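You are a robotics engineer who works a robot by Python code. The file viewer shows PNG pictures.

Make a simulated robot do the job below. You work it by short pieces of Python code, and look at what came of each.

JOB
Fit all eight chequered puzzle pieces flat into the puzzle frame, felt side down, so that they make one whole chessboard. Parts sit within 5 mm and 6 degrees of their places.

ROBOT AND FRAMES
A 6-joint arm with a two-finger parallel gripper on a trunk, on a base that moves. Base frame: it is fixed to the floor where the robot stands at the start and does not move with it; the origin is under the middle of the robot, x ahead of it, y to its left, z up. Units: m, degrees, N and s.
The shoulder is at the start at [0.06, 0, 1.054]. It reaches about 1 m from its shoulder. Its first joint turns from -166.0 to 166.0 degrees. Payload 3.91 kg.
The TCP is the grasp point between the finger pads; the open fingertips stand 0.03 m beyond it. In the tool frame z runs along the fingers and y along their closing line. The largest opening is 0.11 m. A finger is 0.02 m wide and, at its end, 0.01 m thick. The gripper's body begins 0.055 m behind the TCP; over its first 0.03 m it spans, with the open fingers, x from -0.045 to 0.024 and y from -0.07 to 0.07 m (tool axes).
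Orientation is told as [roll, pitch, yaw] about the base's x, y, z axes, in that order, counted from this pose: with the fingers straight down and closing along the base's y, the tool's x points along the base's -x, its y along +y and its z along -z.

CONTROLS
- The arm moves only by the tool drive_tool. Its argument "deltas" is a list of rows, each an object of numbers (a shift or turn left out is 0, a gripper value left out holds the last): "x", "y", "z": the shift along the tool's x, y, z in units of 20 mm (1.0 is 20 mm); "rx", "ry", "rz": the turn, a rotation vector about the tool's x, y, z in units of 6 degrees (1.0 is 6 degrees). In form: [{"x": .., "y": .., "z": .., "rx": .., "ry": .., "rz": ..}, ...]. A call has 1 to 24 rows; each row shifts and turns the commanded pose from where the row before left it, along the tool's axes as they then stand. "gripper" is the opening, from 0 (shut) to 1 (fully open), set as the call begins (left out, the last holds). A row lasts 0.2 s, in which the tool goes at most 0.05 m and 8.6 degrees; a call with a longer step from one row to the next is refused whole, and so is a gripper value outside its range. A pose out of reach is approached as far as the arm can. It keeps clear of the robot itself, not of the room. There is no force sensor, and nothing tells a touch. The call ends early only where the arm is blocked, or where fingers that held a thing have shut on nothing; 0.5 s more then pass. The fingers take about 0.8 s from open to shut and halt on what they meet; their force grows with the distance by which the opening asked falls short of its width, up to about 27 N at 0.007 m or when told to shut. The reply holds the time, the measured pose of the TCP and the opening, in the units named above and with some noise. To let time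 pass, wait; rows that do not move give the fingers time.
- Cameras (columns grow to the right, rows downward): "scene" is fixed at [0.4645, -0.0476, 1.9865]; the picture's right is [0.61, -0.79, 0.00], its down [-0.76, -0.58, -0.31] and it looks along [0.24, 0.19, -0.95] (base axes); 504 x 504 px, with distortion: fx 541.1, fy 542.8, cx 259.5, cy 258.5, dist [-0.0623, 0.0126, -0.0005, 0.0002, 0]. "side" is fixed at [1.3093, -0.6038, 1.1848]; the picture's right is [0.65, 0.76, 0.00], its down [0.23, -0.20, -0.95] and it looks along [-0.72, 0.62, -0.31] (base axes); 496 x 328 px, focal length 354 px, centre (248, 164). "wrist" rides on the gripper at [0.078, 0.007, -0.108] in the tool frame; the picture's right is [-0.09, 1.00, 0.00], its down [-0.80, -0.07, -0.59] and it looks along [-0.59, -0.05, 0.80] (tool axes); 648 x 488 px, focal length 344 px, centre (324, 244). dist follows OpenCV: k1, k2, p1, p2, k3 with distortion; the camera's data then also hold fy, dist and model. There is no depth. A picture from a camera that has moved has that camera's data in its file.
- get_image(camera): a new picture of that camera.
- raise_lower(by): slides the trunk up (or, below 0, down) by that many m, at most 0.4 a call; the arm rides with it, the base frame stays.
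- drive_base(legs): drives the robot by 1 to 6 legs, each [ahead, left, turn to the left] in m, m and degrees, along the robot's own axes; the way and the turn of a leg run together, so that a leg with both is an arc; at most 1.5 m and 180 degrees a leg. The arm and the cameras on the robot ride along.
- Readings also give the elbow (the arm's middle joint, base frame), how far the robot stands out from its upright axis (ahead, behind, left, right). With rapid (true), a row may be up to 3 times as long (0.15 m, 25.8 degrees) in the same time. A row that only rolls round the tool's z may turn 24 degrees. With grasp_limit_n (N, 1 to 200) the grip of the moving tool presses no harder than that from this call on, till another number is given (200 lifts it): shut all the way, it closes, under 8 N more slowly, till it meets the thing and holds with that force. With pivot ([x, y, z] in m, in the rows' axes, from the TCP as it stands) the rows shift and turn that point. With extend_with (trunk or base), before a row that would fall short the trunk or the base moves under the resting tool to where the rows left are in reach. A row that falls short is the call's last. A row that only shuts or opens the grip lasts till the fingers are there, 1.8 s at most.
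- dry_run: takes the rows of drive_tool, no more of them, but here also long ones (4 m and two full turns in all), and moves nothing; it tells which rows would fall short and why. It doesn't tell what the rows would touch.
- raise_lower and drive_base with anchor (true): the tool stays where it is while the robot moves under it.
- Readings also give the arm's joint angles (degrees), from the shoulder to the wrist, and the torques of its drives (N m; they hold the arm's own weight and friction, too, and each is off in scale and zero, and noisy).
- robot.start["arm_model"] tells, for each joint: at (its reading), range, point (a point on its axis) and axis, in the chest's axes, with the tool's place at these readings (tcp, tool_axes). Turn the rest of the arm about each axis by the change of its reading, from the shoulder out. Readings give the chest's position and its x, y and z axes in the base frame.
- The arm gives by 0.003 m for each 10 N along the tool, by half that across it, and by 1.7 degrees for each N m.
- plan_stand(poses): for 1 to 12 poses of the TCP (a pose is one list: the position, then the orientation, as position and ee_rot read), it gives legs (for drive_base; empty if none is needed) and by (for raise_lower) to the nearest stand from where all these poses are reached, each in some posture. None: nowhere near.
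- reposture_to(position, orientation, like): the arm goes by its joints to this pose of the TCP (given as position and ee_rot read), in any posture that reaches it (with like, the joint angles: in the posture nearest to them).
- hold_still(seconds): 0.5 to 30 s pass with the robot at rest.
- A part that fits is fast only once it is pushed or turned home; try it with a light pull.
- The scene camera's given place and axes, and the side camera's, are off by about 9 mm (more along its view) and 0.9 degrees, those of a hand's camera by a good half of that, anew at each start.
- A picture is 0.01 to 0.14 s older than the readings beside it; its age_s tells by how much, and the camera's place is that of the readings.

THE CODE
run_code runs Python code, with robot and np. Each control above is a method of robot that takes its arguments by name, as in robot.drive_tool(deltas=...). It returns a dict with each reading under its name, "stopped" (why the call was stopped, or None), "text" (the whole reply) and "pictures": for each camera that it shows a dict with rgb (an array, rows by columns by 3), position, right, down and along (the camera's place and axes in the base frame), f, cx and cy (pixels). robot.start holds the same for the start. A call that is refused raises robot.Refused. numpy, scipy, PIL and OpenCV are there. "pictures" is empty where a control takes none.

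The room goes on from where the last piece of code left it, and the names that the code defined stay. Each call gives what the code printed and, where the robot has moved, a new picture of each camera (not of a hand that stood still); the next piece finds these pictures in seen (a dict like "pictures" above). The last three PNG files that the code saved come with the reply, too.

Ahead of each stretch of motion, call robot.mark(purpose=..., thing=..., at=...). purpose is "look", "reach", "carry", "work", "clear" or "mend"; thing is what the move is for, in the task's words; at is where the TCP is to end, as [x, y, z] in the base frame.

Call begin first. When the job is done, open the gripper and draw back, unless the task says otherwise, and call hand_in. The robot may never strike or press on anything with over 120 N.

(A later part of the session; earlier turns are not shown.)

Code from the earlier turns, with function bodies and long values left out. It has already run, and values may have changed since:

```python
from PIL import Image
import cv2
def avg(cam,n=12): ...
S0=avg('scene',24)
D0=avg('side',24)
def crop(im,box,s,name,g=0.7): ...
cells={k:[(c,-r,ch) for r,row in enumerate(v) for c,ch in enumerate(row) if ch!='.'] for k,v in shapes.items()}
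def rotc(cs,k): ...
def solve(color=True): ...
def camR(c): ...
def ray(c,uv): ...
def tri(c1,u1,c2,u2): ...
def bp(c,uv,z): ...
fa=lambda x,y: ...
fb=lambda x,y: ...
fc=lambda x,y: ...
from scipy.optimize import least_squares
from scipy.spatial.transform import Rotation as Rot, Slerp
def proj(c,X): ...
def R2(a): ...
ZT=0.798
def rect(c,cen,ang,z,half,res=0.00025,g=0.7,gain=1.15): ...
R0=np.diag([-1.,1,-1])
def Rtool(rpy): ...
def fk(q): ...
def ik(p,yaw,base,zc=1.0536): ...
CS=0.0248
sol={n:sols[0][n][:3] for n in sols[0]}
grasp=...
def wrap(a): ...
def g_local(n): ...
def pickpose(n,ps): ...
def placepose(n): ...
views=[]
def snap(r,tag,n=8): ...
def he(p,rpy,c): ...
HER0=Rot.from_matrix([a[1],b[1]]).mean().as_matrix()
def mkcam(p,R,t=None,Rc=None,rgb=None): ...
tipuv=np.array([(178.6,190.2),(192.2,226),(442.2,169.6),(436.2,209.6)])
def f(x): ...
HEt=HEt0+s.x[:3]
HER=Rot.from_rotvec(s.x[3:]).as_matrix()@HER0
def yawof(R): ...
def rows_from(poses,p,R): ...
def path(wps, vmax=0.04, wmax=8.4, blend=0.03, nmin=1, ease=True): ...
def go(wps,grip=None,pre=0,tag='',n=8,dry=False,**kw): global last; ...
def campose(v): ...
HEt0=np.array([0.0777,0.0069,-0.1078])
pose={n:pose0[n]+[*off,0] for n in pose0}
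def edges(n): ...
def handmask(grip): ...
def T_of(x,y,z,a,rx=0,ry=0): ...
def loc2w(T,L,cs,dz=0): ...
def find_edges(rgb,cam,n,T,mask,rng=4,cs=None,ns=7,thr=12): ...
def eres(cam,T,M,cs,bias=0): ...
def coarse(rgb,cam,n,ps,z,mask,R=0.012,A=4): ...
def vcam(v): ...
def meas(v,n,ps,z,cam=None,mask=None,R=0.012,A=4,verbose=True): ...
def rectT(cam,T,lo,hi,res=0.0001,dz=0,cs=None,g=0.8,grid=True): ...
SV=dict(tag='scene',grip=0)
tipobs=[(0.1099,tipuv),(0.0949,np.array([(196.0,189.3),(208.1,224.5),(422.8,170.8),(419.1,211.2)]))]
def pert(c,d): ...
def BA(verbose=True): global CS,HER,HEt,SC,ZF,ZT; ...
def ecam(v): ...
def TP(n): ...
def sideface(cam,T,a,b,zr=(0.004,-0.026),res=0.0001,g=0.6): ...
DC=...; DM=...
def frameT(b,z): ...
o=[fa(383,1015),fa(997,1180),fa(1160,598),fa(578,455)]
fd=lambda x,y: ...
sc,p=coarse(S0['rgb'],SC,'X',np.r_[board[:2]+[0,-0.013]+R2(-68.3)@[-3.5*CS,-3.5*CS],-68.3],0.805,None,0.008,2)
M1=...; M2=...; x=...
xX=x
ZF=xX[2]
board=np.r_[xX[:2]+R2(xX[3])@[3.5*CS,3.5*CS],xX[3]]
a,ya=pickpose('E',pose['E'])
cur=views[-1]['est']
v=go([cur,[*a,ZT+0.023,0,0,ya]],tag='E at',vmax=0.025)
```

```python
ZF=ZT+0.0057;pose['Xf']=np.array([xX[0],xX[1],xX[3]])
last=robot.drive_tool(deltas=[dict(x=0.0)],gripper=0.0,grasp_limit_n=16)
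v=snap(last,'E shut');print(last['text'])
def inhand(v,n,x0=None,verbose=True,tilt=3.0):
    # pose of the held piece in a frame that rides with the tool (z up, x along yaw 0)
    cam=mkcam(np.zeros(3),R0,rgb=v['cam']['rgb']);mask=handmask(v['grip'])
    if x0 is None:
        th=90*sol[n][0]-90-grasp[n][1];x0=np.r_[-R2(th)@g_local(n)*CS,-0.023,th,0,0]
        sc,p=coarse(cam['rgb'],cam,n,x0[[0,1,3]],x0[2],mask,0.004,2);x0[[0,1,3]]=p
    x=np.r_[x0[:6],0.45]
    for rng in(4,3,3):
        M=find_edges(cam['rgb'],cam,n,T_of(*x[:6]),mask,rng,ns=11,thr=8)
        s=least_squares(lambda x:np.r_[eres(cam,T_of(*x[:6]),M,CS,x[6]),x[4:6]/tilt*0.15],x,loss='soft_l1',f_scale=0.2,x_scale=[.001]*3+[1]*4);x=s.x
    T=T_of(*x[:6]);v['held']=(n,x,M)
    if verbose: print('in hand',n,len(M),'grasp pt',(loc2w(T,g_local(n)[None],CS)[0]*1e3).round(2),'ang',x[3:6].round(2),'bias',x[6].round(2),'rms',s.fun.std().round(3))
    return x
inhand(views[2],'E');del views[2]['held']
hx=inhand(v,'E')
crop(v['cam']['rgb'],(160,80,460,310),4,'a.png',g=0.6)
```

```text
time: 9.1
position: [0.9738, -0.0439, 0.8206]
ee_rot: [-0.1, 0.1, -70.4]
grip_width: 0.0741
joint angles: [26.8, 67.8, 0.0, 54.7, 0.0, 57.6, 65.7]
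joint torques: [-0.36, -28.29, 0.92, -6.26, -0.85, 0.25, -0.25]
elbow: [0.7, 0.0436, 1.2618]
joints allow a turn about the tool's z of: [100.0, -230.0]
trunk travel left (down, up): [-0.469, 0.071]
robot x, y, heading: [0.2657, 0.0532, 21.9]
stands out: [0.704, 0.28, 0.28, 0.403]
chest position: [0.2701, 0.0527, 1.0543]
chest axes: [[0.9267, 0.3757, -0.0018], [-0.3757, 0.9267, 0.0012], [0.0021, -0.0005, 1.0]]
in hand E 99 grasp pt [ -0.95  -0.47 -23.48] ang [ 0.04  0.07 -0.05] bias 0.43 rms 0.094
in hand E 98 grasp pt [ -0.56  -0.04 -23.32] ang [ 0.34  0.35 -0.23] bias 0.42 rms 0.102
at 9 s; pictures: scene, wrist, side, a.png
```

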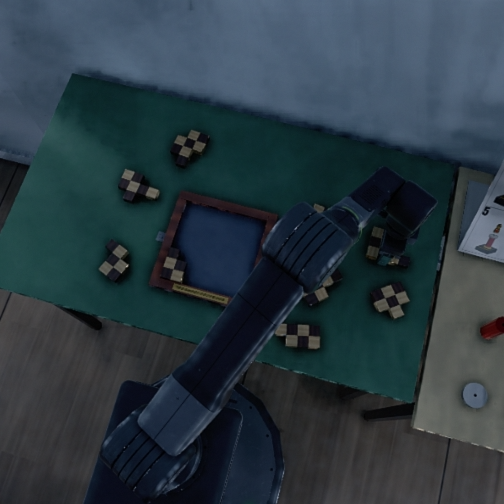

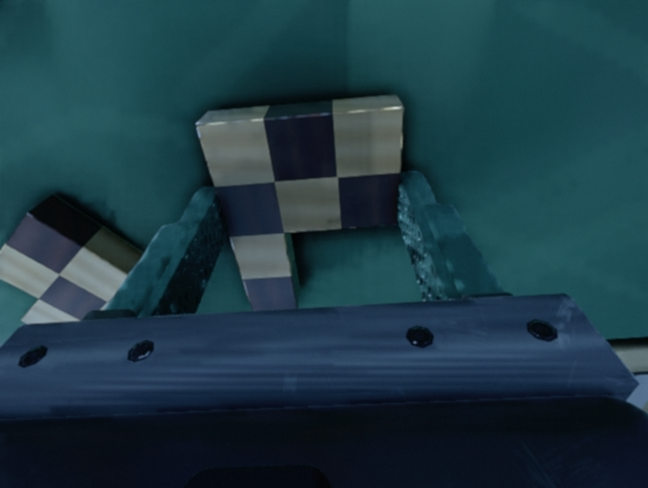

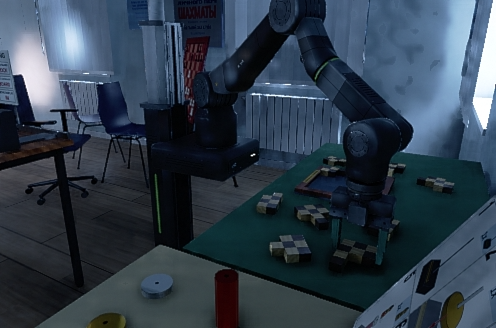

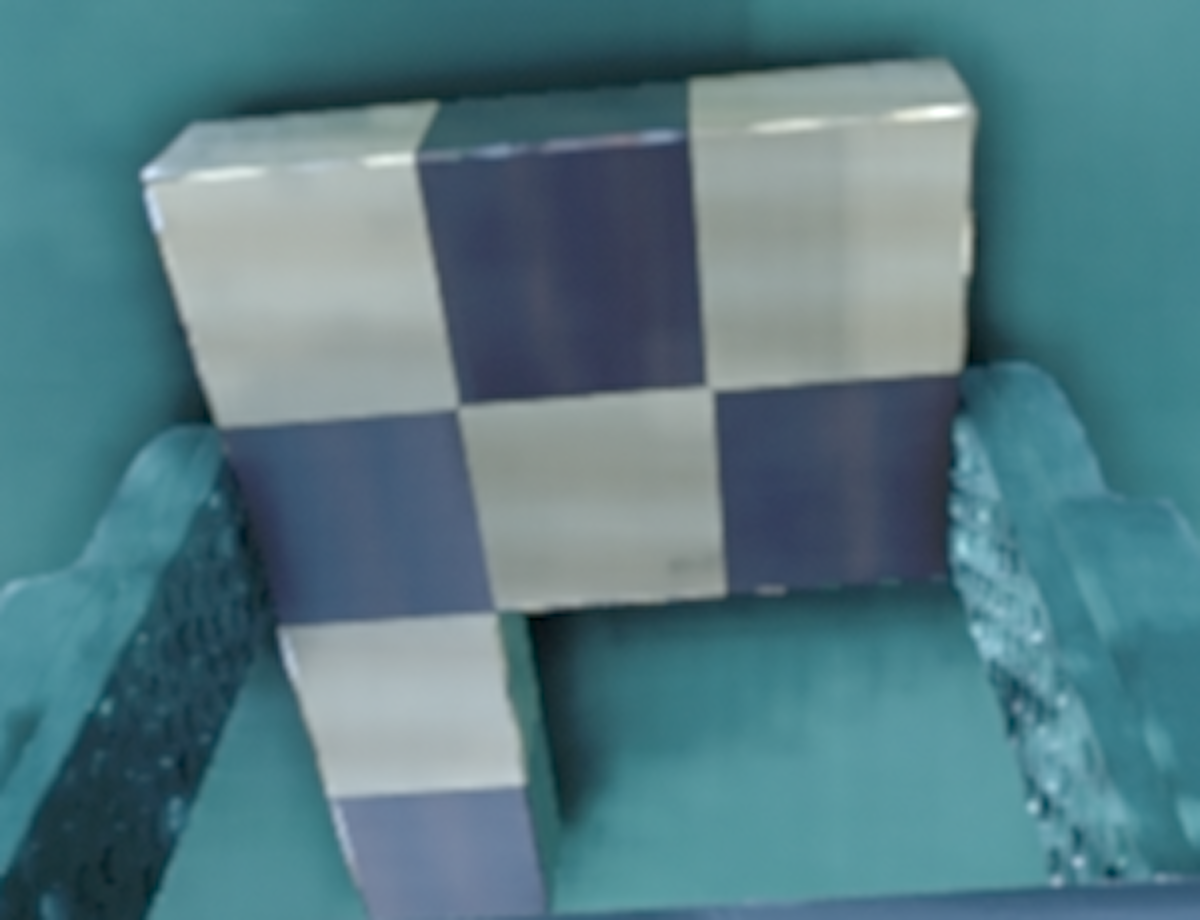

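```python
for w in views: print(w['tag'],campose(w).round(4),w['p'],w['rpy'])
def tool_for(n,hx,dz=0,off=(0,0,0)):
    # tool pose that puts the held piece on its place (offset in board axes), dz above the seat
    k,dx,dy=sol[n];g=np.array(grasp[n][0],float)
    gw=np.r_[board[:2]+R2(board[2])@((g-3.5)*CS+np.array(off[:2])),ZF+dz]
    Th=T_of(*hx[:6]);Rw=T_of(0,0,0,board[2]+90*k+off[2])[1];M=Rw@Th[1].T
    p=gw-M@loc2w(Th,g_local(n)[None],CS)[0]
    e=Rot.from_matrix(M).as_euler('xyz',degrees=True);y0=board[2]+90+grasp[n][1];e[2]=y0+wrap(e[2]-y0)
    return np.r_[p,e]
cur=views[2]['est']
t=tool_for('E',hx,0.035);t[3:5]=0
robot.mark(purpose='carry',thing='puzzle piece for the near right corner',at=[*map(float,tool_for('E',hx)[:3])])
v=go([cur,cur+[0,0,0.06,0,0,0],t+[0,0,0.02,0,0,0],t],tag='E over',blend=0.03)
hx=inhand(v,'E')
```

```text
base [ 0.6684 -0.213   1.0451  0.0916 -0.     22.0453] [ 0.6677 -0.212   1.0459] [ 0.   0.1 22.1]
E hover [  0.9718  -0.0363   0.9275  -0.2381   0.1065 -69.0529] [ 0.9714 -0.0363  0.9267] [ -0.3   0.1 -69. ]
E at [  0.9723  -0.0423   0.823    0.1985  -0.0382 -70.1577] [ 0.9738 -0.0437  0.8208] [  0.1  -0.1 -70.1]
E shut [  0.9717  -0.0428   0.8221  -0.1721   0.2111 -70.4471] [ 0.9738 -0.0439  0.8206] [ -0.1   0.1 -70.4]
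4 E over 14 rows; stopped None aim [ 0.693   0.1926  0.8634  0.      0.     21.3973] read [0.6933, 0.1938, 0.8596] [-0.2, -0.1, 21.1] 0.0741 cam [ 0.6931  0.1942  0.8603 -0.2048 -0.094  20.9717] tq [-0.03, -17.23, 0.89, -1.89, -0.42, 0.17, -0.31]
in hand E 98 grasp pt [ -0.63  -0.03 -23.21] ang [ 0.31  0.26 -0.15] bias 0.49 rms 0.084
at 13 s; pictures: scene, wrist, side
```

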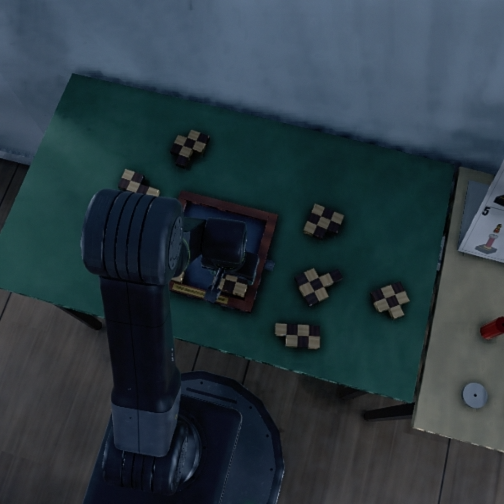

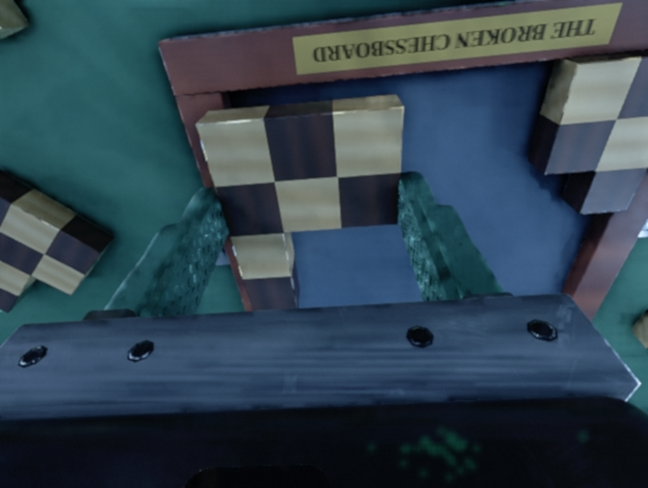

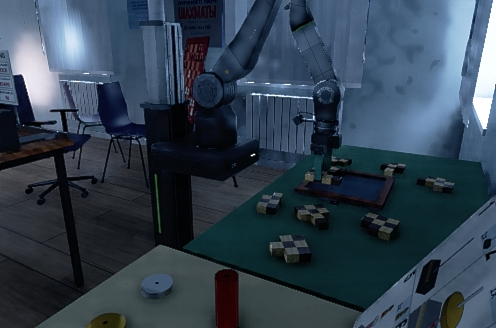

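```python
TH=0.019
def piecemask(cam,n,T,m=None,dil=7,th=None):
    k=np.zeros((488,648),np.uint8)
    for x,y,c in cells[n]:
        L=np.array([(x+i,y+j) for i in(-.5,.5) for j in(-.5,.5)]);X=np.r_[loc2w(T,L,CS),loc2w(T,L,CS,-(th or TH))]
        if ((X-cam['position'])@cam['along']).min()<0.02: continue
        cv2.fillConvexPoly(k,cv2.convexHull(proj(cam,X).round().astype(np.int32)),1)
    k=cv2.dilate(k,np.ones((dil,dil),np.uint8));return k if m is None else k|m
def fullmask(v):
    m=handmask(v['grip'])
    if 'held' in v: m=piecemask(mkcam(np.zeros(3),R0),v['held'][0],T_of(*v['held'][1][:6]),m)
    return m
v=views[4];m=fullmask(v)
xX=meas(v,'Xf',pose['Xf'],ZF,mask=m,R=0.005);meas(v,'F',pose['F'],ZT,mask=m,R=0.005)
BA()
print(pose['Xf'])
Image.fromarray(rectT(ecam(v),TP('Xf'),(-2,-2),(9,6),res=0.0002,dz=-0.009,g=0.6)).save('a.png')
crop(v['cam']['rgb'],(140,0,400,170),5,'b.png',g=0.6);crop(v['cam']['rgb'],(480,0,648,320),4,'c.png',g=0.6)
```

```text
E over Xf 0.98 31 [  0.6134   0.3236   0.8044 -68.3224   0.2731] rms 0.071
E over F 0.99 39 [  0.7881   0.069    0.7979 -27.3982   0.4257] rms 0.066
base [-0.5   0.64  0.03] [ 0.08 -0.01  0.01] est [ 0.6679 -0.2123  1.0451  0.1625 -0.0447 22.0581]
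E hover [-0.27  0.36 -0.08] [ 0.02 -0.04 -0.01] est [  0.9716  -0.0359   0.9274  -0.1934   0.1094 -69.059 ]
E at [ 0.88 -0.22 -0.68] [-0.02  0.09  0.03] est [  0.9731  -0.0425   0.8223   0.106   -0.0231 -70.1319]
E over [-0.14 -0.77  0.7 ] [-0.05  0.02 -0.01] est [ 0.693   0.1934  0.861  -0.2403 -0.0597 20.9637]
HE [-5.02  5.79  6.91] [ 0.21 -0.03 -0.31] sd [0.4  0.34 0.57] [0.07 0.08 0.11]
CS,ZT,ZF [ 24.956 798.741 804.641] [0.045 0.737 0.966] scene [ 3.4 -3.7  5.8] [-0.23  0.29 -0.68] rms 0.54 tips [ 0.1 -0.4  0.2  0.4 -0.7  0.2 -0.2  0.2 -0.  -0.7  0.3  0.7 -0.2  0.4 -0.2 -0.1]
[  0.61318417   0.32355384 -68.40373099]
at 13 s; pictures: a.png, b.png, c.png
```

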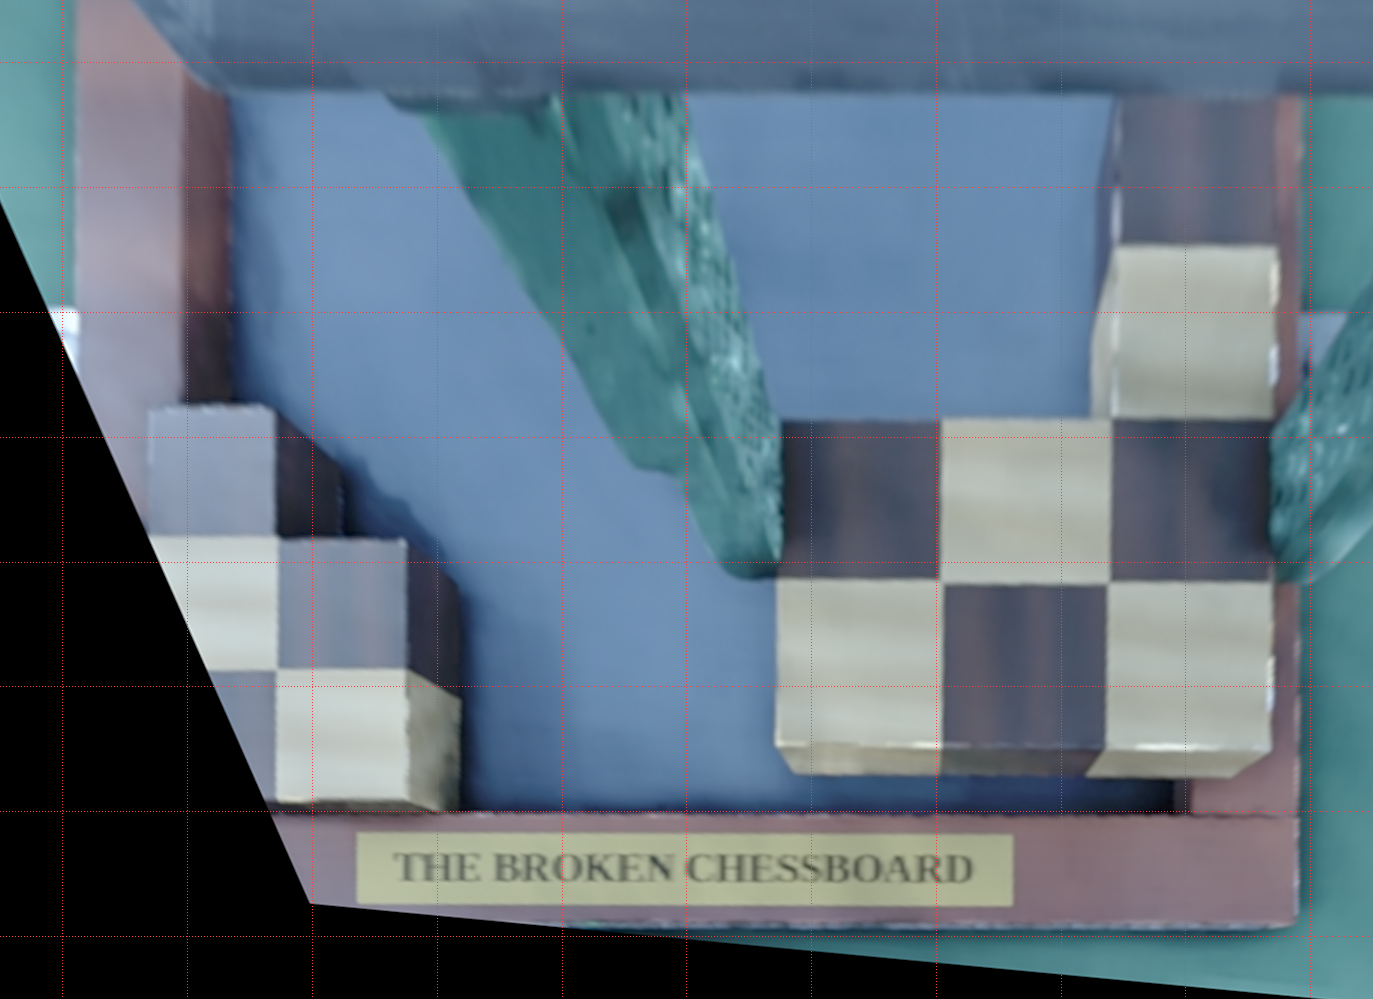

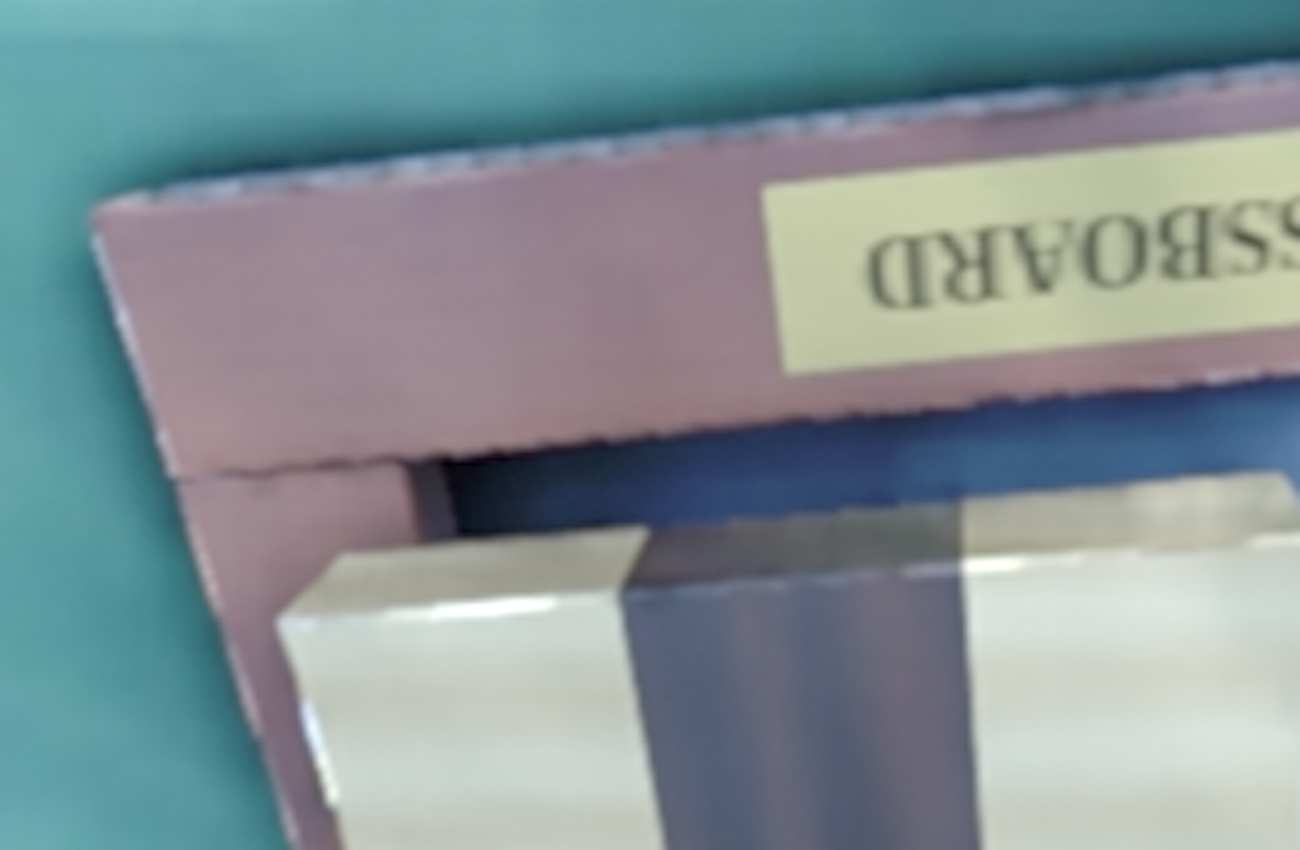

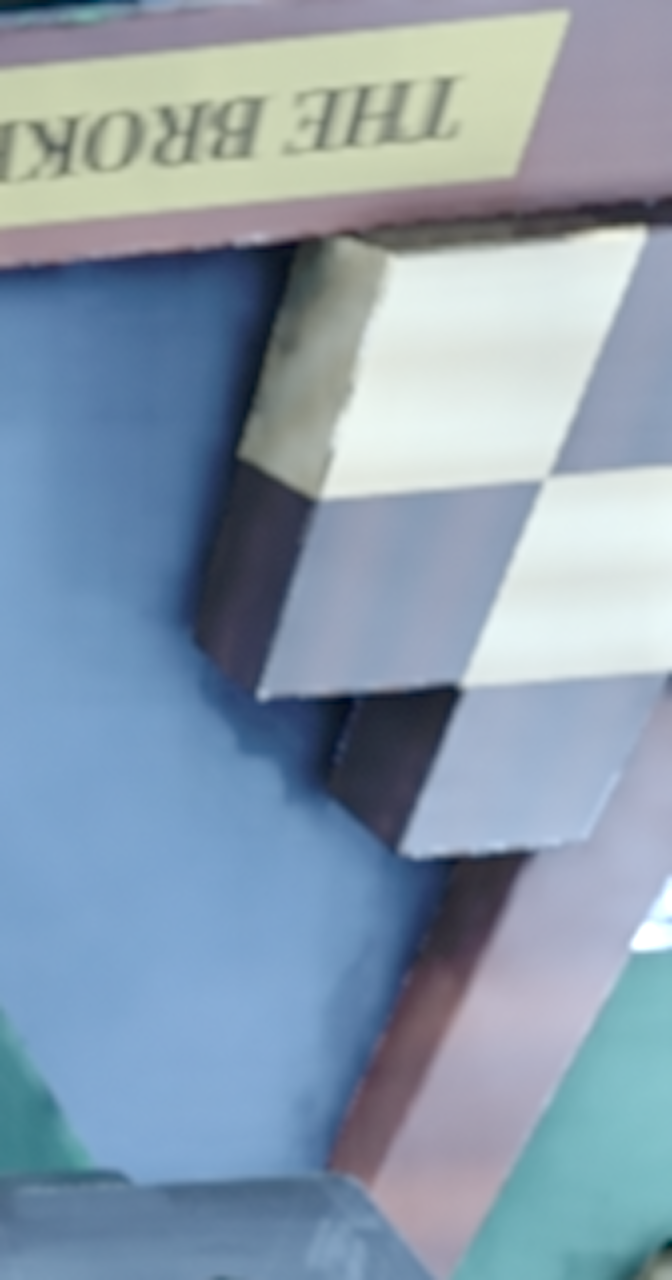

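```python
def find_pts(rgb,cam,L,N,T,mask,rng=3,thr=10,dz=0,chan=None):
    g=(rgb[...,:2].mean(-1) if chan is None else rgb@np.array(chan,np.float32)).astype(np.float32)
    L=np.array(L,float);N=np.array(N,float);Tn=np.c_[-N[:,1],N[:,0]]
    Xw=loc2w(T,L,CS,dz);front=(Xw-cam['position'])@cam['along']>0.02
    u=proj(cam,Xw);ut=proj(cam,loc2w(T,L+.01*Tn,CS,dz))-u;un=proj(cam,loc2w(T,L+.01*N,CS,dz))-u
    nn=np.c_[-ut[:,1],ut[:,0]];nn/=np.linalg.norm(nn,axis=1)[:,None];nn*=np.sign((nn*un).sum(1))[:,None]
    tt=np.c_[-nn[:,1],nn[:,0]];s=np.arange(-rng-1,rng+1.01,0.125);res=[];H,W=g.shape
    for i in range(len(L)):
        if not(front[i] and 4<u[i,0]<W-5 and 4<u[i,1]<H-5): continue
        if mask is not None and mask[int(round(u[i,1])),int(round(u[i,0]))]: continue
        q=(u[i]+s[None,:,None]*nn[i]+np.array([-1,-.5,0,.5,1])[:,None,None]*tt[i]).astype(np.float32)
        pr=cv2.remap(g,q[...,0],q[...,1],cv2.INTER_LINEAR,borderMode=cv2.BORDER_REPLICATE).mean(0)
        d=pr[:-16]-pr[16:];k=int(np.argmax(d))
        if d[k]<thr or k<2 or k>len(d)-3: continue
        w=np.clip(d-0.55*d[k],0,None);w[np.abs(np.arange(len(d))-k)>16]=0
        res.append(np.r_[u[i]+(w*s[8:-8]).sum()/w.sum()*nn[i],L[i],N[i],nn[i]])
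    return np.array(res).reshape(-1,8)
LB=np.array([357*.2/24.956-2,1013*.2/24.956-2,6-905*.2/24.956,6-833*.2/24.956,-0.0088])
def lab_T(T,lb): return (T[0]+[0,0,lb[4]],T[1])
def lab_meas(v,cam,mask,rng=3):
    L=[];N=[]
    for x in np.linspace(LB[0]+.15,LB[1]-.15,16): L+=[(x,LB[2]),(x,LB[3])];N+=[(0,-1),(0,1)]
    for y in np.linspace(LB[2]+.1,LB[3]-.1,7): L+=[(LB[0],y),(LB[1],y)];N+=[(-1,0),(1,0)]
    M=find_pts(cam['rgb'],cam,L,N,lab_T(TP('Xf'),LB),mask,rng,thr=15)
    if len(M)>4: v['ML']=M
    elif 'ML' in v: del v['ML']
def lab_res(cam,T,M,cs,lb,bias):
    M=M.copy();M[M[:,4]<0,2]=lb[0];M[M[:,4]>0,2]=lb[1];M[M[:,5]<0,3]=lb[2];M[M[:,5]>0,3]=lb[3]
    return eres(cam,lab_T(T,lb),M,cs,bias*0.5)
def rpose(v):
    a=campose(v);b=np.r_[v['p'],v['rpy']];b[5]=a[5]+wrap(b[5]-a[5]);return (a+b)/2
SCd=np.zeros(6);DCd=np.array([-0.0048,0.0029,-0.0074,0.0028,-0.0067,0.014]);DM['Xf']=M2
def BA(verbose=True,iters=4):
    global HEt,HER,CS,ZT,ZF,SC,LB,SCd,DCd,DC
    vs=[v for v in views if v.get('M') and v.get('use',True)];names=sorted(pose)
    cps=[rpose(v) for v in vs];Rs=[Rtool(c[3:]) for c in cps];P0=np.concatenate([pose[n] for n in names])
    x=np.r_[HEt-HEt0,Rot.from_matrix(HER@HER0.T).as_rotvec(),CS,ZT,ZF,SCd,0.15,0.01,LB,DCd,0.17,P0,np.concatenate([v.get('d',[0,0,0,0,0,0,.4]) for v in vs])]
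    sc=np.r_[[1e-3]*3,[3e-3]*3,1e-4,1e-3,1e-3,[1e-3]*6,.3,1e-3,[.03]*4,1e-3,[1e-3]*6,.3,np.tile([1e-3,1e-3,1],len(names)),np.tile([1e-3]*3+[3e-3]*3+[.3],len(vs))]
    b=29;o=b+3*len(names);ix={n:b+3*i for i,n in enumerate(names)}
    T=lambda x,n:T_of(x[ix[n]],x[ix[n]+1],x[7] if len(n)==1 else x[8],x[ix[n]+2])
    HE=lambda x:(HEt0+x[:3],Rot.from_rotvec(x[3:6]).as_matrix()@HER0)
    def f0(x):
        r=[x[:3]/0.005,x[3:6]/0.007,x[9:12]/0.01,x[12:15]/0.012,x[22:25]/0.01,x[25:28]/0.012,[(x[16]-0.01)/0.0005,(x[21]+0.0088)/0.0007,(x[6]-0.025)/0.0002],(x[b:o]-P0)/sc[b:o]/30]
        c=mkcam(np.zeros(3),np.eye(3),*HE(x))
        for g,uv in tipobs: r.append((proj(c,[[x[16],-g/2,.03],[-x[16],-g/2,.03],[x[16],g/2,.03],[-x[16],g/2,.03]])-uv).ravel()/1.5)
        return np.concatenate(r)
    def f1(x):
        c=pert(S0,x[9:15]);d=pert(D0,x[22:28])
        return np.concatenate([eres(c,T(x,n),M,x[6],x[15])/0.15 for n,M in SV['M'].items()]+[eres(d,T(x,n),M,x[6],x[28])/0.5 for n,M in DM.items()])
    def fv(i):
        def f(x):
            v=vs[i];d=x[o+7*i:o+7*i+7];c=mkcam(cps[i][:3]+d[:3],Rot.from_rotvec(d[3:6]).as_matrix()@Rs[i],*HE(x))
            r=[d[:3]/0.001,d[3:6]/0.0018]+[eres(c,T(x,n),M,x[6],d[6])/0.18 for n,M in v['M'].items()]
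            if 'ML' in v: r.append(lab_res(c,T(x,'Xf'),v['ML'],x[6],x[17:22],d[6])/0.18)
            return np.concatenate(r)
        return f
    blocks=[(f0,range(o)),(f1,range(6,o))]+[(fv(i),list(range(9))+list(range(17,22))+[ix[n]+k for n in set(v['M'])|{'Xf'} for k in range(3)]+list(range(o+7*i,o+7*i+7))) for i,v in enumerate(vs)]
    for it in range(iters):
        H=np.zeros((len(x),len(x)));g=np.zeros(len(x));rms=[]
        for bi,(f,idx) in enumerate(blocks):
            idx=list(idx);r=f(x);J=np.zeros((len(r),len(idx)))
            for k,j in enumerate(idx):
                y=x.copy();y[j]+=sc[j]*1e-3;J[:,k]=(f(y)-r)/1e-3
            w=np.ones(len(r)) if bi==0 else 1/np.sqrt(1+(r/2)**2)
            H[np.ix_(idx,idx)]+=J.T@(J*w[:,None]);g[idx]+=J.T@(r*w);rms.append(np.sqrt(np.mean(r**2)))
        x=x-np.linalg.solve(H+1e-6*np.eye(len(x)),g)*sc
    sd=np.sqrt(np.diag(np.linalg.inv(H+1e-6*np.eye(len(x)))))*sc
    HEt,HER=HE(x);CS,ZT,ZF=x[6:9];SCd=x[9:15];SC=pert(S0,SCd);LB=x[17:22];DCd=x[22:28];DC=pert(D0,DCd)
    for n in names: pose[n]=x[ix[n]:ix[n]+3].copy()
    for i,v in enumerate(vs):
        d=x[o+7*i:o+7*i+7];v['d']=d;v['est']=np.r_[cps[i][:3]+d[:3],yawof(Rot.from_rotvec(d[3:6]).as_matrix()@Rs[i])]
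        if verbose: print(v['tag'],(d[:3]*1e3).round(2),np.degrees(d[3:6]).round(2),'est',v['est'].round(4),'rms',rms[i+2].round(2))
    print('HE',(x[:3]*1e3).round(2),np.degrees(x[3:6]).round(2),'sd',(sd[:3]*1e3).round(2),np.degrees(sd[3:6]).round(2))
    print('CS,ZT,ZF',(x[6:9]*1e3).round(3),(sd[6:9]*1e3).round(3),'LB',LB.round(4),'rms',np.round(rms[:2],2))
    board[:]=np.r_[pose['Xf'][:2]+R2(pose['Xf'][2])@[3.5*CS,3.5*CS],pose['Xf'][2]];print('board',board.round(4))
v=views[4];lab_meas(v,ecam(v),fullmask(v));BA()
def wall_meas(v,dz=-0.009):
    cam=ecam(v);m=fullmask(v)
    for n in pose:
        if len(n)>1 and n in live: m=piecemask(cam,n,TP(n),m,th=0.009)
    t=np.linspace(-.4,7.4,60);T=TP('Xf')
    for nm,L,N,ax,ref in(('left',np.c_[t*0-.53,t],(1,0),0,-.5),('right',np.c_[t*0+7.53,t],(-1,0),0,7.5),('front',np.c_[t,t*0-.53],(0,1),1,-.5),('back',np.c_[t,t*0+7.53],(0,-1),1,7.5),('oleft',np.c_[t*0-1.4,t],(-1,0),0,-.5),('oright',np.c_[t*0+8.4,t],(1,0),0,7.5)):
        M=find_pts(cam['rgb'],cam,L,[N]*60,T,m,3,thr=8,dz=dz,chan=(1,0,0))
        if len(M):
            q=(bp(cam,M[:,:2],T[0][2]+dz)-T[0])@T[1];d=(q[:,ax]-ref*CS)*1e3;print(nm,len(M),np.median(d).round(2),d[::max(1,len(d)//8)].round(2))
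live=set('ABCDFGH')|{'Xf'}
wall_meas(v);wall_meas(v,-0.0085)
def held_on_board(v):
    n,hx,_=v['held'];e=v['est'];M=Rtool(e[3:])@R0;Th=T_of(*hx[:6]);T=(e[:3]+M@Th[0],M@Th[1])
    g=loc2w(T,g_local(n)[None],CS)[0];d=R2(-board[2])@(g[:2]-board[:2])-(np.array(grasp[n][0])-3.5)*CS
    a=Rot.from_matrix(T_of(0,0,0,board[2])[1].T@T[1]@T_of(0,0,0,90*sol[n][0])[1].T).as_euler('xyz',degrees=True)
    print('held',n,'off its place (mm, board axes)',(d*1e3).round(2),'above seat',((g[2]-ZF)*1e3).round(2),'tilt x,y, turn',a.round(2));return T
held_on_board(v)
Image.fromarray(np.vstack([sideface(ecam(v),TP('Xf'),(1.484,-1),(1.484,5)),sideface(ecam(v),TP('Xf'),(-.53,-1),(-.53,5))])).save('a.png')
```

```text
base [-0.46  0.39 -0.14] [ 0.04 -0.03  0.  ] est [ 0.6676 -0.2121  1.0454  0.0746  0.007  22.0728] rms 0.36
E hover [ 0.29  0.03 -0.18] [ 0.   -0.04 -0.01] est [  0.9719  -0.0363   0.9269  -0.2277   0.0916 -69.037 ] rms 0.4
E at [ 0.34  0.19 -0.18] [-0.02  0.06  0.02] est [  0.9734  -0.0428   0.8217   0.0874  -0.0679 -70.1082] rms 0.55
E over [-0.15 -0.6   0.52] [-0.04  0.05 -0.01] est [ 0.6931  0.1934  0.8604 -0.2242 -0.0335 21.0301] rms 0.48
HE [-5.24  5.89  6.93] [ 0.21  0.02 -0.21] sd [0.41 0.36 0.58] [0.08 0.08 0.13]
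CS,ZT,ZF [ 24.972 797.97  803.565] [0.056 0.875 0.968] LB [ 0.8705  6.1293 -1.2436 -0.6748 -0.0088] rms [0.44 0.48]
board [  0.7267   0.2746 -68.6268]
left 15 -1.39 [-1.12 -1.27 -1.47 -1.46 -1.39 -1.35 -1.58 -1.61 -1.39 -1.38 -1.41 -1.4  -1.6  -1.38 -1.38]
right 1 1.72 [1.72]
front 45 -0.41 [-0.56 -0.37 -0.36 -0.47 -0.37 -0.36 -0.26 -0.63 -0.61]
oleft 13 -22.9 [-22.96 -22.9  -22.96 -22.73 -22.9  -22.79 -22.87 -22.82 -22.96 -23.03 -22.82 -22.91 -22.92]
oright 25 23.3 [23.12 23.11 23.47 23.43 23.21 23.24 23.24 23.44 23.41]
left 15 -0.95 [-0.66 -0.84 -1.02 -1.01 -0.92 -0.9  -1.14 -1.14 -0.94 -0.92 -0.96 -0.95 -1.15 -0.9  -0.95]
right 1 1.61 [1.61]
front 44 -0.5 [-0.53 -0.49 -0.58 -0.59 -0.43 -0.59 -0.46 -0.66 -0.63]
oleft 13 -22.39 [-22.44 -22.39 -22.44 -22.21 -22.38 -22.27 -22.36 -22.3  -22.45 -22.5  -22.3  -22.39 -22.41]
oright 26 23.09 [22.9  22.89 23.24 23.23 23.   23.56 23.07 23.3  22.84]
held E off its place (mm, board axes) [1.1  1.03] above seat 33.67 tilt x,y, turn [ 0.18  0.04 -0.04]
at 13 s; pictures: a.png
```

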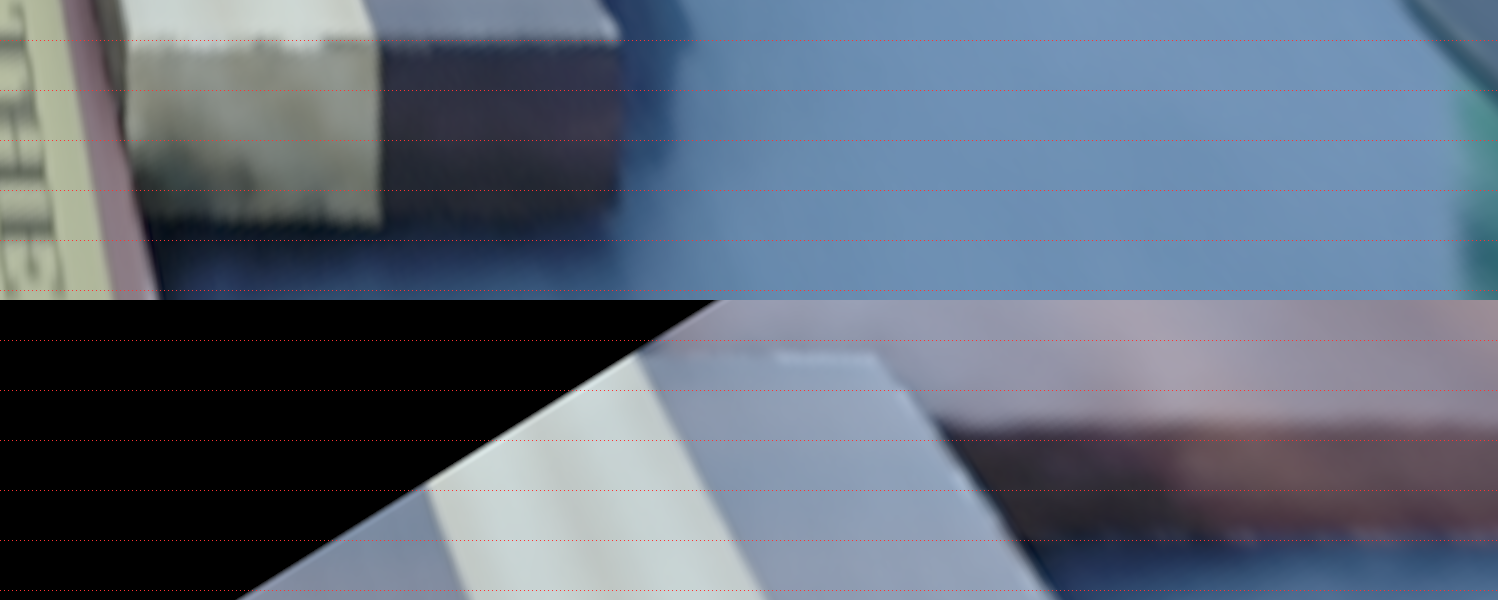

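```python
def locate(v,guess=None,verbose=True):
    e=rpose(v) if guess is None else np.array(guess,float);rp=rpose(v)
    m0=fullmask(v);cam=mkcam(e[:3],Rtool(e[3:]),rgb=v['cam']['rgb'])
    d=np.r_[e[:3]-rp[:3],Rot.from_matrix(Rtool(e[3:])@Rtool(rp[3:]).T).as_rotvec(),0.4];Rr=Rtool(rp[3:])
    C=lambda d:mkcam(rp[:3]+d[:3],Rot.from_rotvec(d[3:6]).as_matrix()@Rr,rgb=v['cam']['rgb'])
    for rng in(8,4,3):
        v['M']={}
        for n in live:
            M=find_edges(cam['rgb'],cam,n,TP(n),m0,rng)
            if len(M)>=7: v['M'][n]=M
        ml=m0
        for n in live:
            if len(n)>1: ml=piecemask(cam,n,TP(n),ml,th=0.009)
        lab_meas(v,cam,ml,min(rng,5))
        def f(d):
            c=C(d);r=[d[:3]/0.0015,d[3:6]/0.0018]+[eres(c,TP(n),M,CS,d[6])/0.18 for n,M in v['M'].items()]
            if 'ML' in v: r.append(lab_res(c,TP('Xf'),v['ML'],CS,LB,d[6])/0.18)
            return np.concatenate(r)
        s=least_squares(f,d,loss='soft_l1' if rng>4 else 'cauchy',f_scale=2,x_scale=[.001]*3+[.003]*3+[.3]);d=s.x;cam=C(d)
    info={}
    for n in list(v['M']):
        r=eres(cam,TP(n),v['M'][n],CS,d[6]);ok=np.abs(r)<0.8;info[n]=(len(r),int(ok.sum()),float(np.median(np.abs(r)).round(2)))
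        v['M'][n]=v['M'][n][ok]
        if ok.sum()<7 or ok.mean()<0.6: del v['M'][n]
    if 'ML' in v:
        r=lab_res(cam,TP('Xf'),v['ML'],CS,LB,d[6]);info['label']=(len(r),float(np.median(np.abs(r)).round(2)));v['ML']=v['ML'][np.abs(r)<0.8]
        if len(v['ML'])<4: del v['ML']
    v['d']=d;v['est']=np.r_[rp[:3]+d[:3],yawof(Rot.from_rotvec(d[3:6]).as_matrix()@Rr)]
    if verbose:
        print('located',v['est'].round(4),info)
        if 'to' in v: er=v['est']-v['to'];er[5]=wrap(er[5]);print('  miss mm',(er[:3]*1e3).round(2),'deg',er[3:].round(2))
    return v['est']
cur=views[4]['est'];hx=inhand(views[4],'E')
t=tool_for('E',hx,0.003,(-0.001,0.0012,0))
v=go([cur,t+[0,0,0.014,0,0,0],t],tag='E low',vmax=0.009,blend=0.003)
hx=inhand(v,'E');locate(v);held_on_board(v);wall_meas(v)
```

```text
in hand E 98 grasp pt [ -0.54  -0.01 -23.44] ang [ 0.1   0.26 -0.06] bias 0.49 rms 0.084
5 E low 5 rows; stopped None aim [ 0.6925  0.1953  0.83   -0.2565  0.0558 21.2695] read [0.694, 0.1953, 0.8292] [-0.2, 0.0, 21.5] 0.0741 cam [ 0.6939  0.1948  0.8305 -0.3009  0.0301 21.5085] tq [-0.41, -18.87, 0.94, -1.08, -0.36, 0.18, -0.27]
in hand E 98 grasp pt [ -0.54  -0.01 -23.45] ang [ 0.11  0.25 -0.07] bias 0.49 rms 0.082
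located [ 0.6929  0.195   0.8305 -0.2684  0.0128 21.5182] {'F': (14, 14, 0.07), 'Xf': (7, 7, 0.08), 'label': (37, 0.04)}
  miss mm [ 0.38 -0.37  0.54] deg [-0.01 -0.04  0.25]
held E off its place (mm, board axes) [-0.52  1.44] above seat 3.52 tilt x,y, turn [ 0.05 -0.01  0.25]
left 9 -1.73 [-1.6  -1.78 -1.9  -1.73 -1.24 -1.68 -1.78 -1.49 -1.73]
front 22 -0.44 [-0.62 -0.43 -0.36 -0.54 -0.44 -0.55 -0.37 -0.4  -0.54 -0.43 -0.55]
oright 14 23.25 [23.15 23.24 23.39 23.25 23.17 23.08 23.24 23.25 23.36 23.24 23.25 23.37 23.32 23.48]
at 14 s; pictures: scene, wrist, side
```

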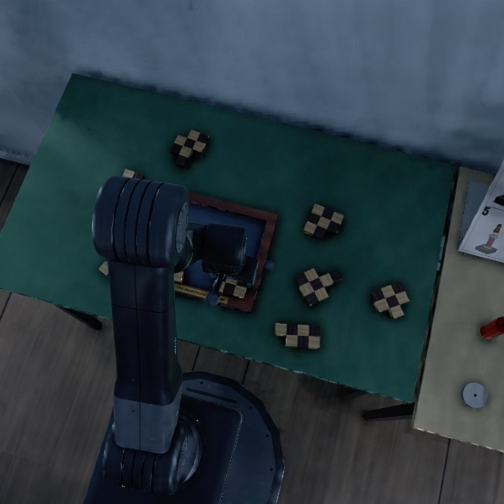

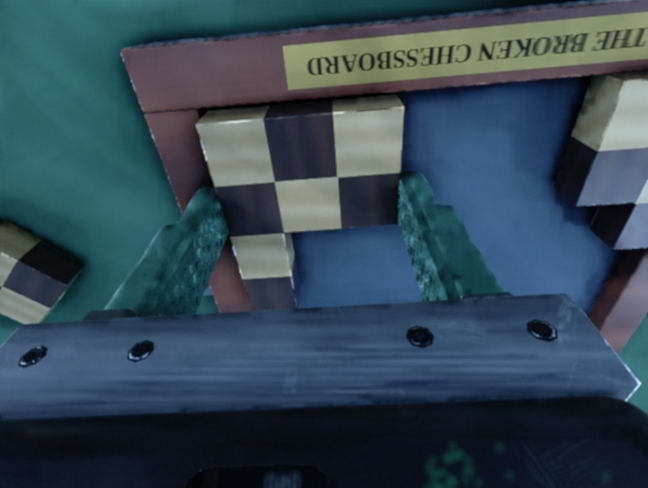

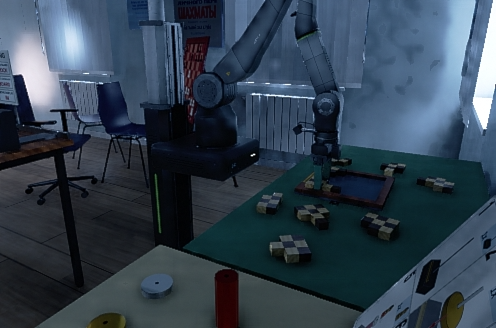

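```python
cur=v['est']
t=tool_for('E',hx,-0.0002,(0.001,-0.001,0))
v=go([cur,t],tag='E seat',nmin=2)
hx=inhand(v,'E');locate(v);held_on_board(v);wall_meas(v)
crop(v['cam']['rgb'],(110,30,460,310),4,'a.png',g=0.6)
```

```text
6 E seat 2 rows; stopped None aim [ 0.6912  0.1927  0.8268 -0.2544  0.0665 21.2668] read [0.6943, 0.1933, 0.827] [-0.3, -0.1, 21.5] 0.0741 cam [ 0.6925  0.1944  0.8283 -0.4317 -0.0623 21.5843] tq [0.3, -15.17, 0.85, -0.01, -0.29, 0.45, -0.24]
in hand E 98 grasp pt [ -0.53  -0.02 -23.45] ang [ 0.11  0.27 -0.08] bias 0.49 rms 0.081
located [ 0.6931  0.1945  0.8281 -0.3353 -0.0693 21.5057] {'F': (11, 11, 0.05), 'label': (36, 0.05)}
  miss mm [1.94 1.83 1.27] deg [-0.08 -0.14  0.24]
held E off its place (mm, board axes) [0.04 1.53] above seat 1.07 tilt x,y, turn [ 0.15 -0.06  0.25]
left 8 -1.38 [-1.62 -1.69 -0.97 -1.04 -1.13 -1.48 -1.47 -1.29]
front 23 -0.48 [-0.8  -0.37 -0.48 -0.5  -0.46 -0.58 -0.45 -0.46 -0.51 -0.53 -0.57 -0.41]
oright 14 23.23 [23.23 23.13 23.06 23.22 23.16 23.24 23.18 23.23 23.21 23.41 23.44 23.3  23.5  23.64]
at 15 s; pictures: scene, wrist, side, a.png
```

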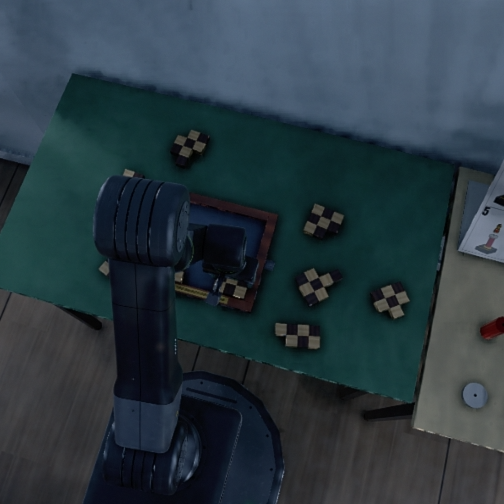

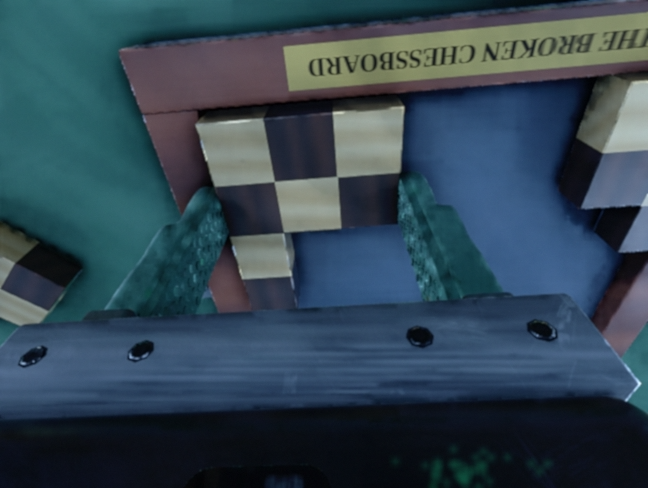

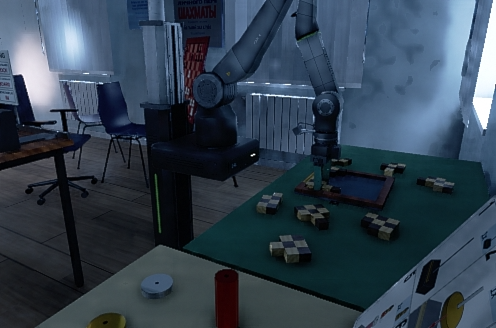

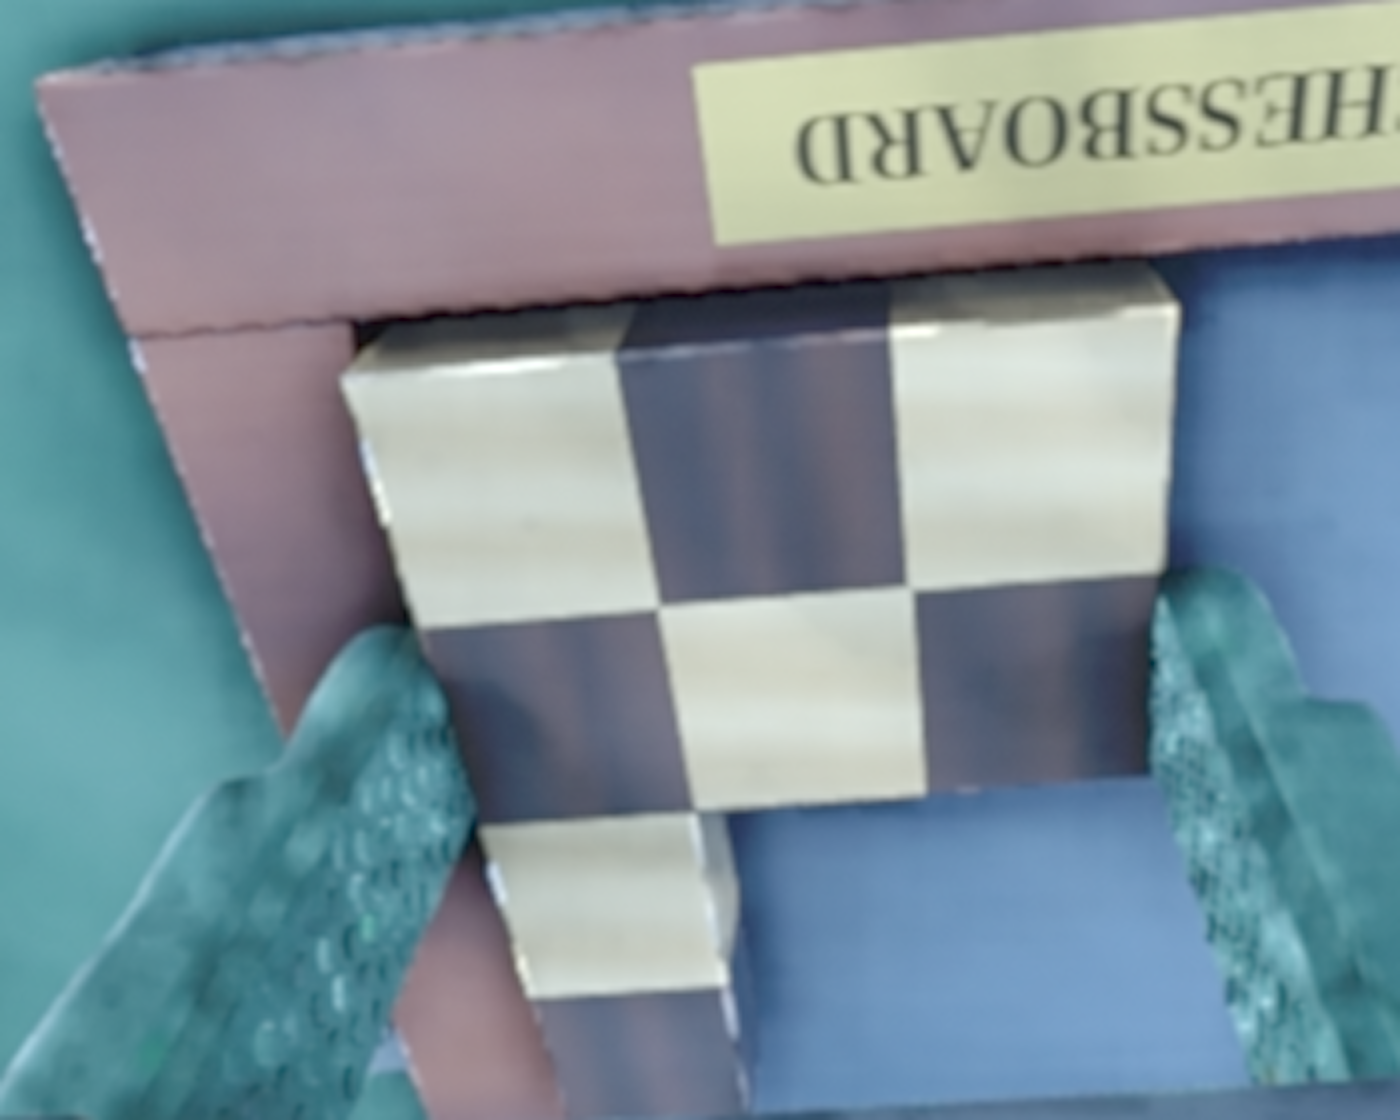

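```python
for w in views: print(w['tag'],w['q'],w['tq'],w['chest'])
print(last['text'])
v2=snap(last,'E seat again');v2['use']=False
print(campose(v2));inhand(v2,'E');locate(v2,v['est']);held_on_board(v2)
```

```text
base [53.5, 26.5, 0.0, 90.9, 0.0, 62.7, -53.5] [-0.41, -15.49, 1.0, -6.36, -0.81, 0.23, -0.3] [0.2687, 0.0514, 1.0536]
E hover [26.2, 58.8, 0.0, 54.3, -0.1, 67.1, 65.0] [-0.21, -26.67, 0.85, -6.88, -0.82, 0.25, -0.32] [0.2698, 0.0528, 1.0543]
E at [26.7, 67.6, 0.0, 55.0, -0.1, 57.1, 65.5] [-0.71, -28.02, 0.96, -6.17, -0.78, 0.29, -0.25] [0.2701, 0.0527, 1.0543]
E shut [26.8, 67.8, 0.0, 54.7, 0.0, 57.6, 65.7] [-0.36, -28.29, 0.92, -6.26, -0.85, 0.25, -0.25] [0.2701, 0.0527, 1.0543]
E over [-5.4, 42.5, 0.0, 109.1, -0.5, 28.3, 6.9] [-0.03, -17.23, 0.89, -1.89, -0.42, 0.17, -0.31] [0.2682, 0.0527, 1.0549]
E low [-5.6, 47.0, 0.0, 108.9, -0.6, 24.0, 6.7] [-0.41, -18.87, 0.94, -1.08, -0.36, 0.18, -0.27] [0.2683, 0.0528, 1.0549]
E seat [-5.5, 47.3, 0.0, 109.1, -0.9, 23.5, 6.9] [0.3, -15.17, 0.85, -0.01, -0.29, 0.45, -0.24] [0.2681, 0.0529, 1.055]
time: 14.8
position: [0.6943, 0.1933, 0.827]
ee_rot: [-0.3, -0.1, 21.5]
grip_width: 0.0741
joint angles: [-5.5, 47.3, 0.0, 109.1, -0.9, 23.5, 6.9]
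joint torques: [0.3, -15.17, 0.85, -0.01, -0.29, 0.45, -0.24]
elbow: [0.5728, 0.206, 1.382]
joints allow a turn about the tool's z of: [160.0, -180.0]
trunk travel left (down, up): [-0.469, 0.071]
robot x, y, heading: [0.2657, 0.0532, 21.9]
stands out: [0.492, 0.28, 0.28, 0.28]
chest position: [0.2681, 0.0529, 1.055]
chest axes: [[0.9267, 0.3758, -0.0011], [-0.3758, 0.9267, -0.0002], [0.0009, 0.0006, 1.0]]
[ 0.6924973   0.19435529  0.82833953 -0.43167094 -0.06225394 21.58426097]
in hand E 98 grasp pt [ -0.54  -0.02 -23.45] ang [ 0.11  0.27 -0.07] bias 0.49 rms 0.081
located [ 0.6931  0.1945  0.8281 -0.3342 -0.0684 21.5068] {'F': (11, 11, 0.06), 'label': (36, 0.04)}
held E off its place (mm, board axes) [0.04 1.53] above seat 1.07 tilt x,y, turn [ 0.14 -0.07  0.24]
at 15 s; pictures: none, as the robot has not moved
```

```python
def bd(dx,dy,dz=0,da=0): return np.r_[R2(board[2])@[dx/1e3,dy/1e3],dz/1e3,0,0,da]
cur=v['est']
robot.mark(purpose='work',thing='puzzle piece for the near right corner',at=[*map(float,t[:3])])
v=go([cur,cur+bd(0.6,-1.6,1.3,-0.1)],tag='E slide',nmin=2)
hx=inhand(v,'E');locate(v);held_on_board(v);print(v['q'])
```

```text
8 E slide 2 rows; stopped None aim [ 0.6919  0.1934  0.8294 -0.3353 -0.0693 21.4057] read [0.6923, 0.1913, 0.8282] [-0.1, -0.1, 21.3] 0.0741 cam [ 0.6918  0.192   0.8282 -0.1343  0.0628 21.4082] tq [0.81, -16.95, 0.99, 0.12, -0.36, 0.54, -0.03]
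in hand E 98 grasp pt [ -0.54  -0.   -23.45] ang [ 0.11  0.26 -0.05] bias 0.49 rms 0.08
located [ 0.6919  0.1925  0.8284 -0.119  -0.0763 21.3874] {'F': (12, 12, 0.04), 'label': (36, 0.05)}
  miss mm [ 0.07 -0.88 -0.94] deg [ 0.22 -0.01 -0.02]
held E off its place (mm, board axes) [ 1.38 -0.32] above seat 1.42 tilt x,y, turn [0.12 0.14 0.13]
[-5.2, 47.1, 0.0, 109.2, -0.2, 23.5, 6.2]
at 15 s; pictures: scene, wrist, side
```

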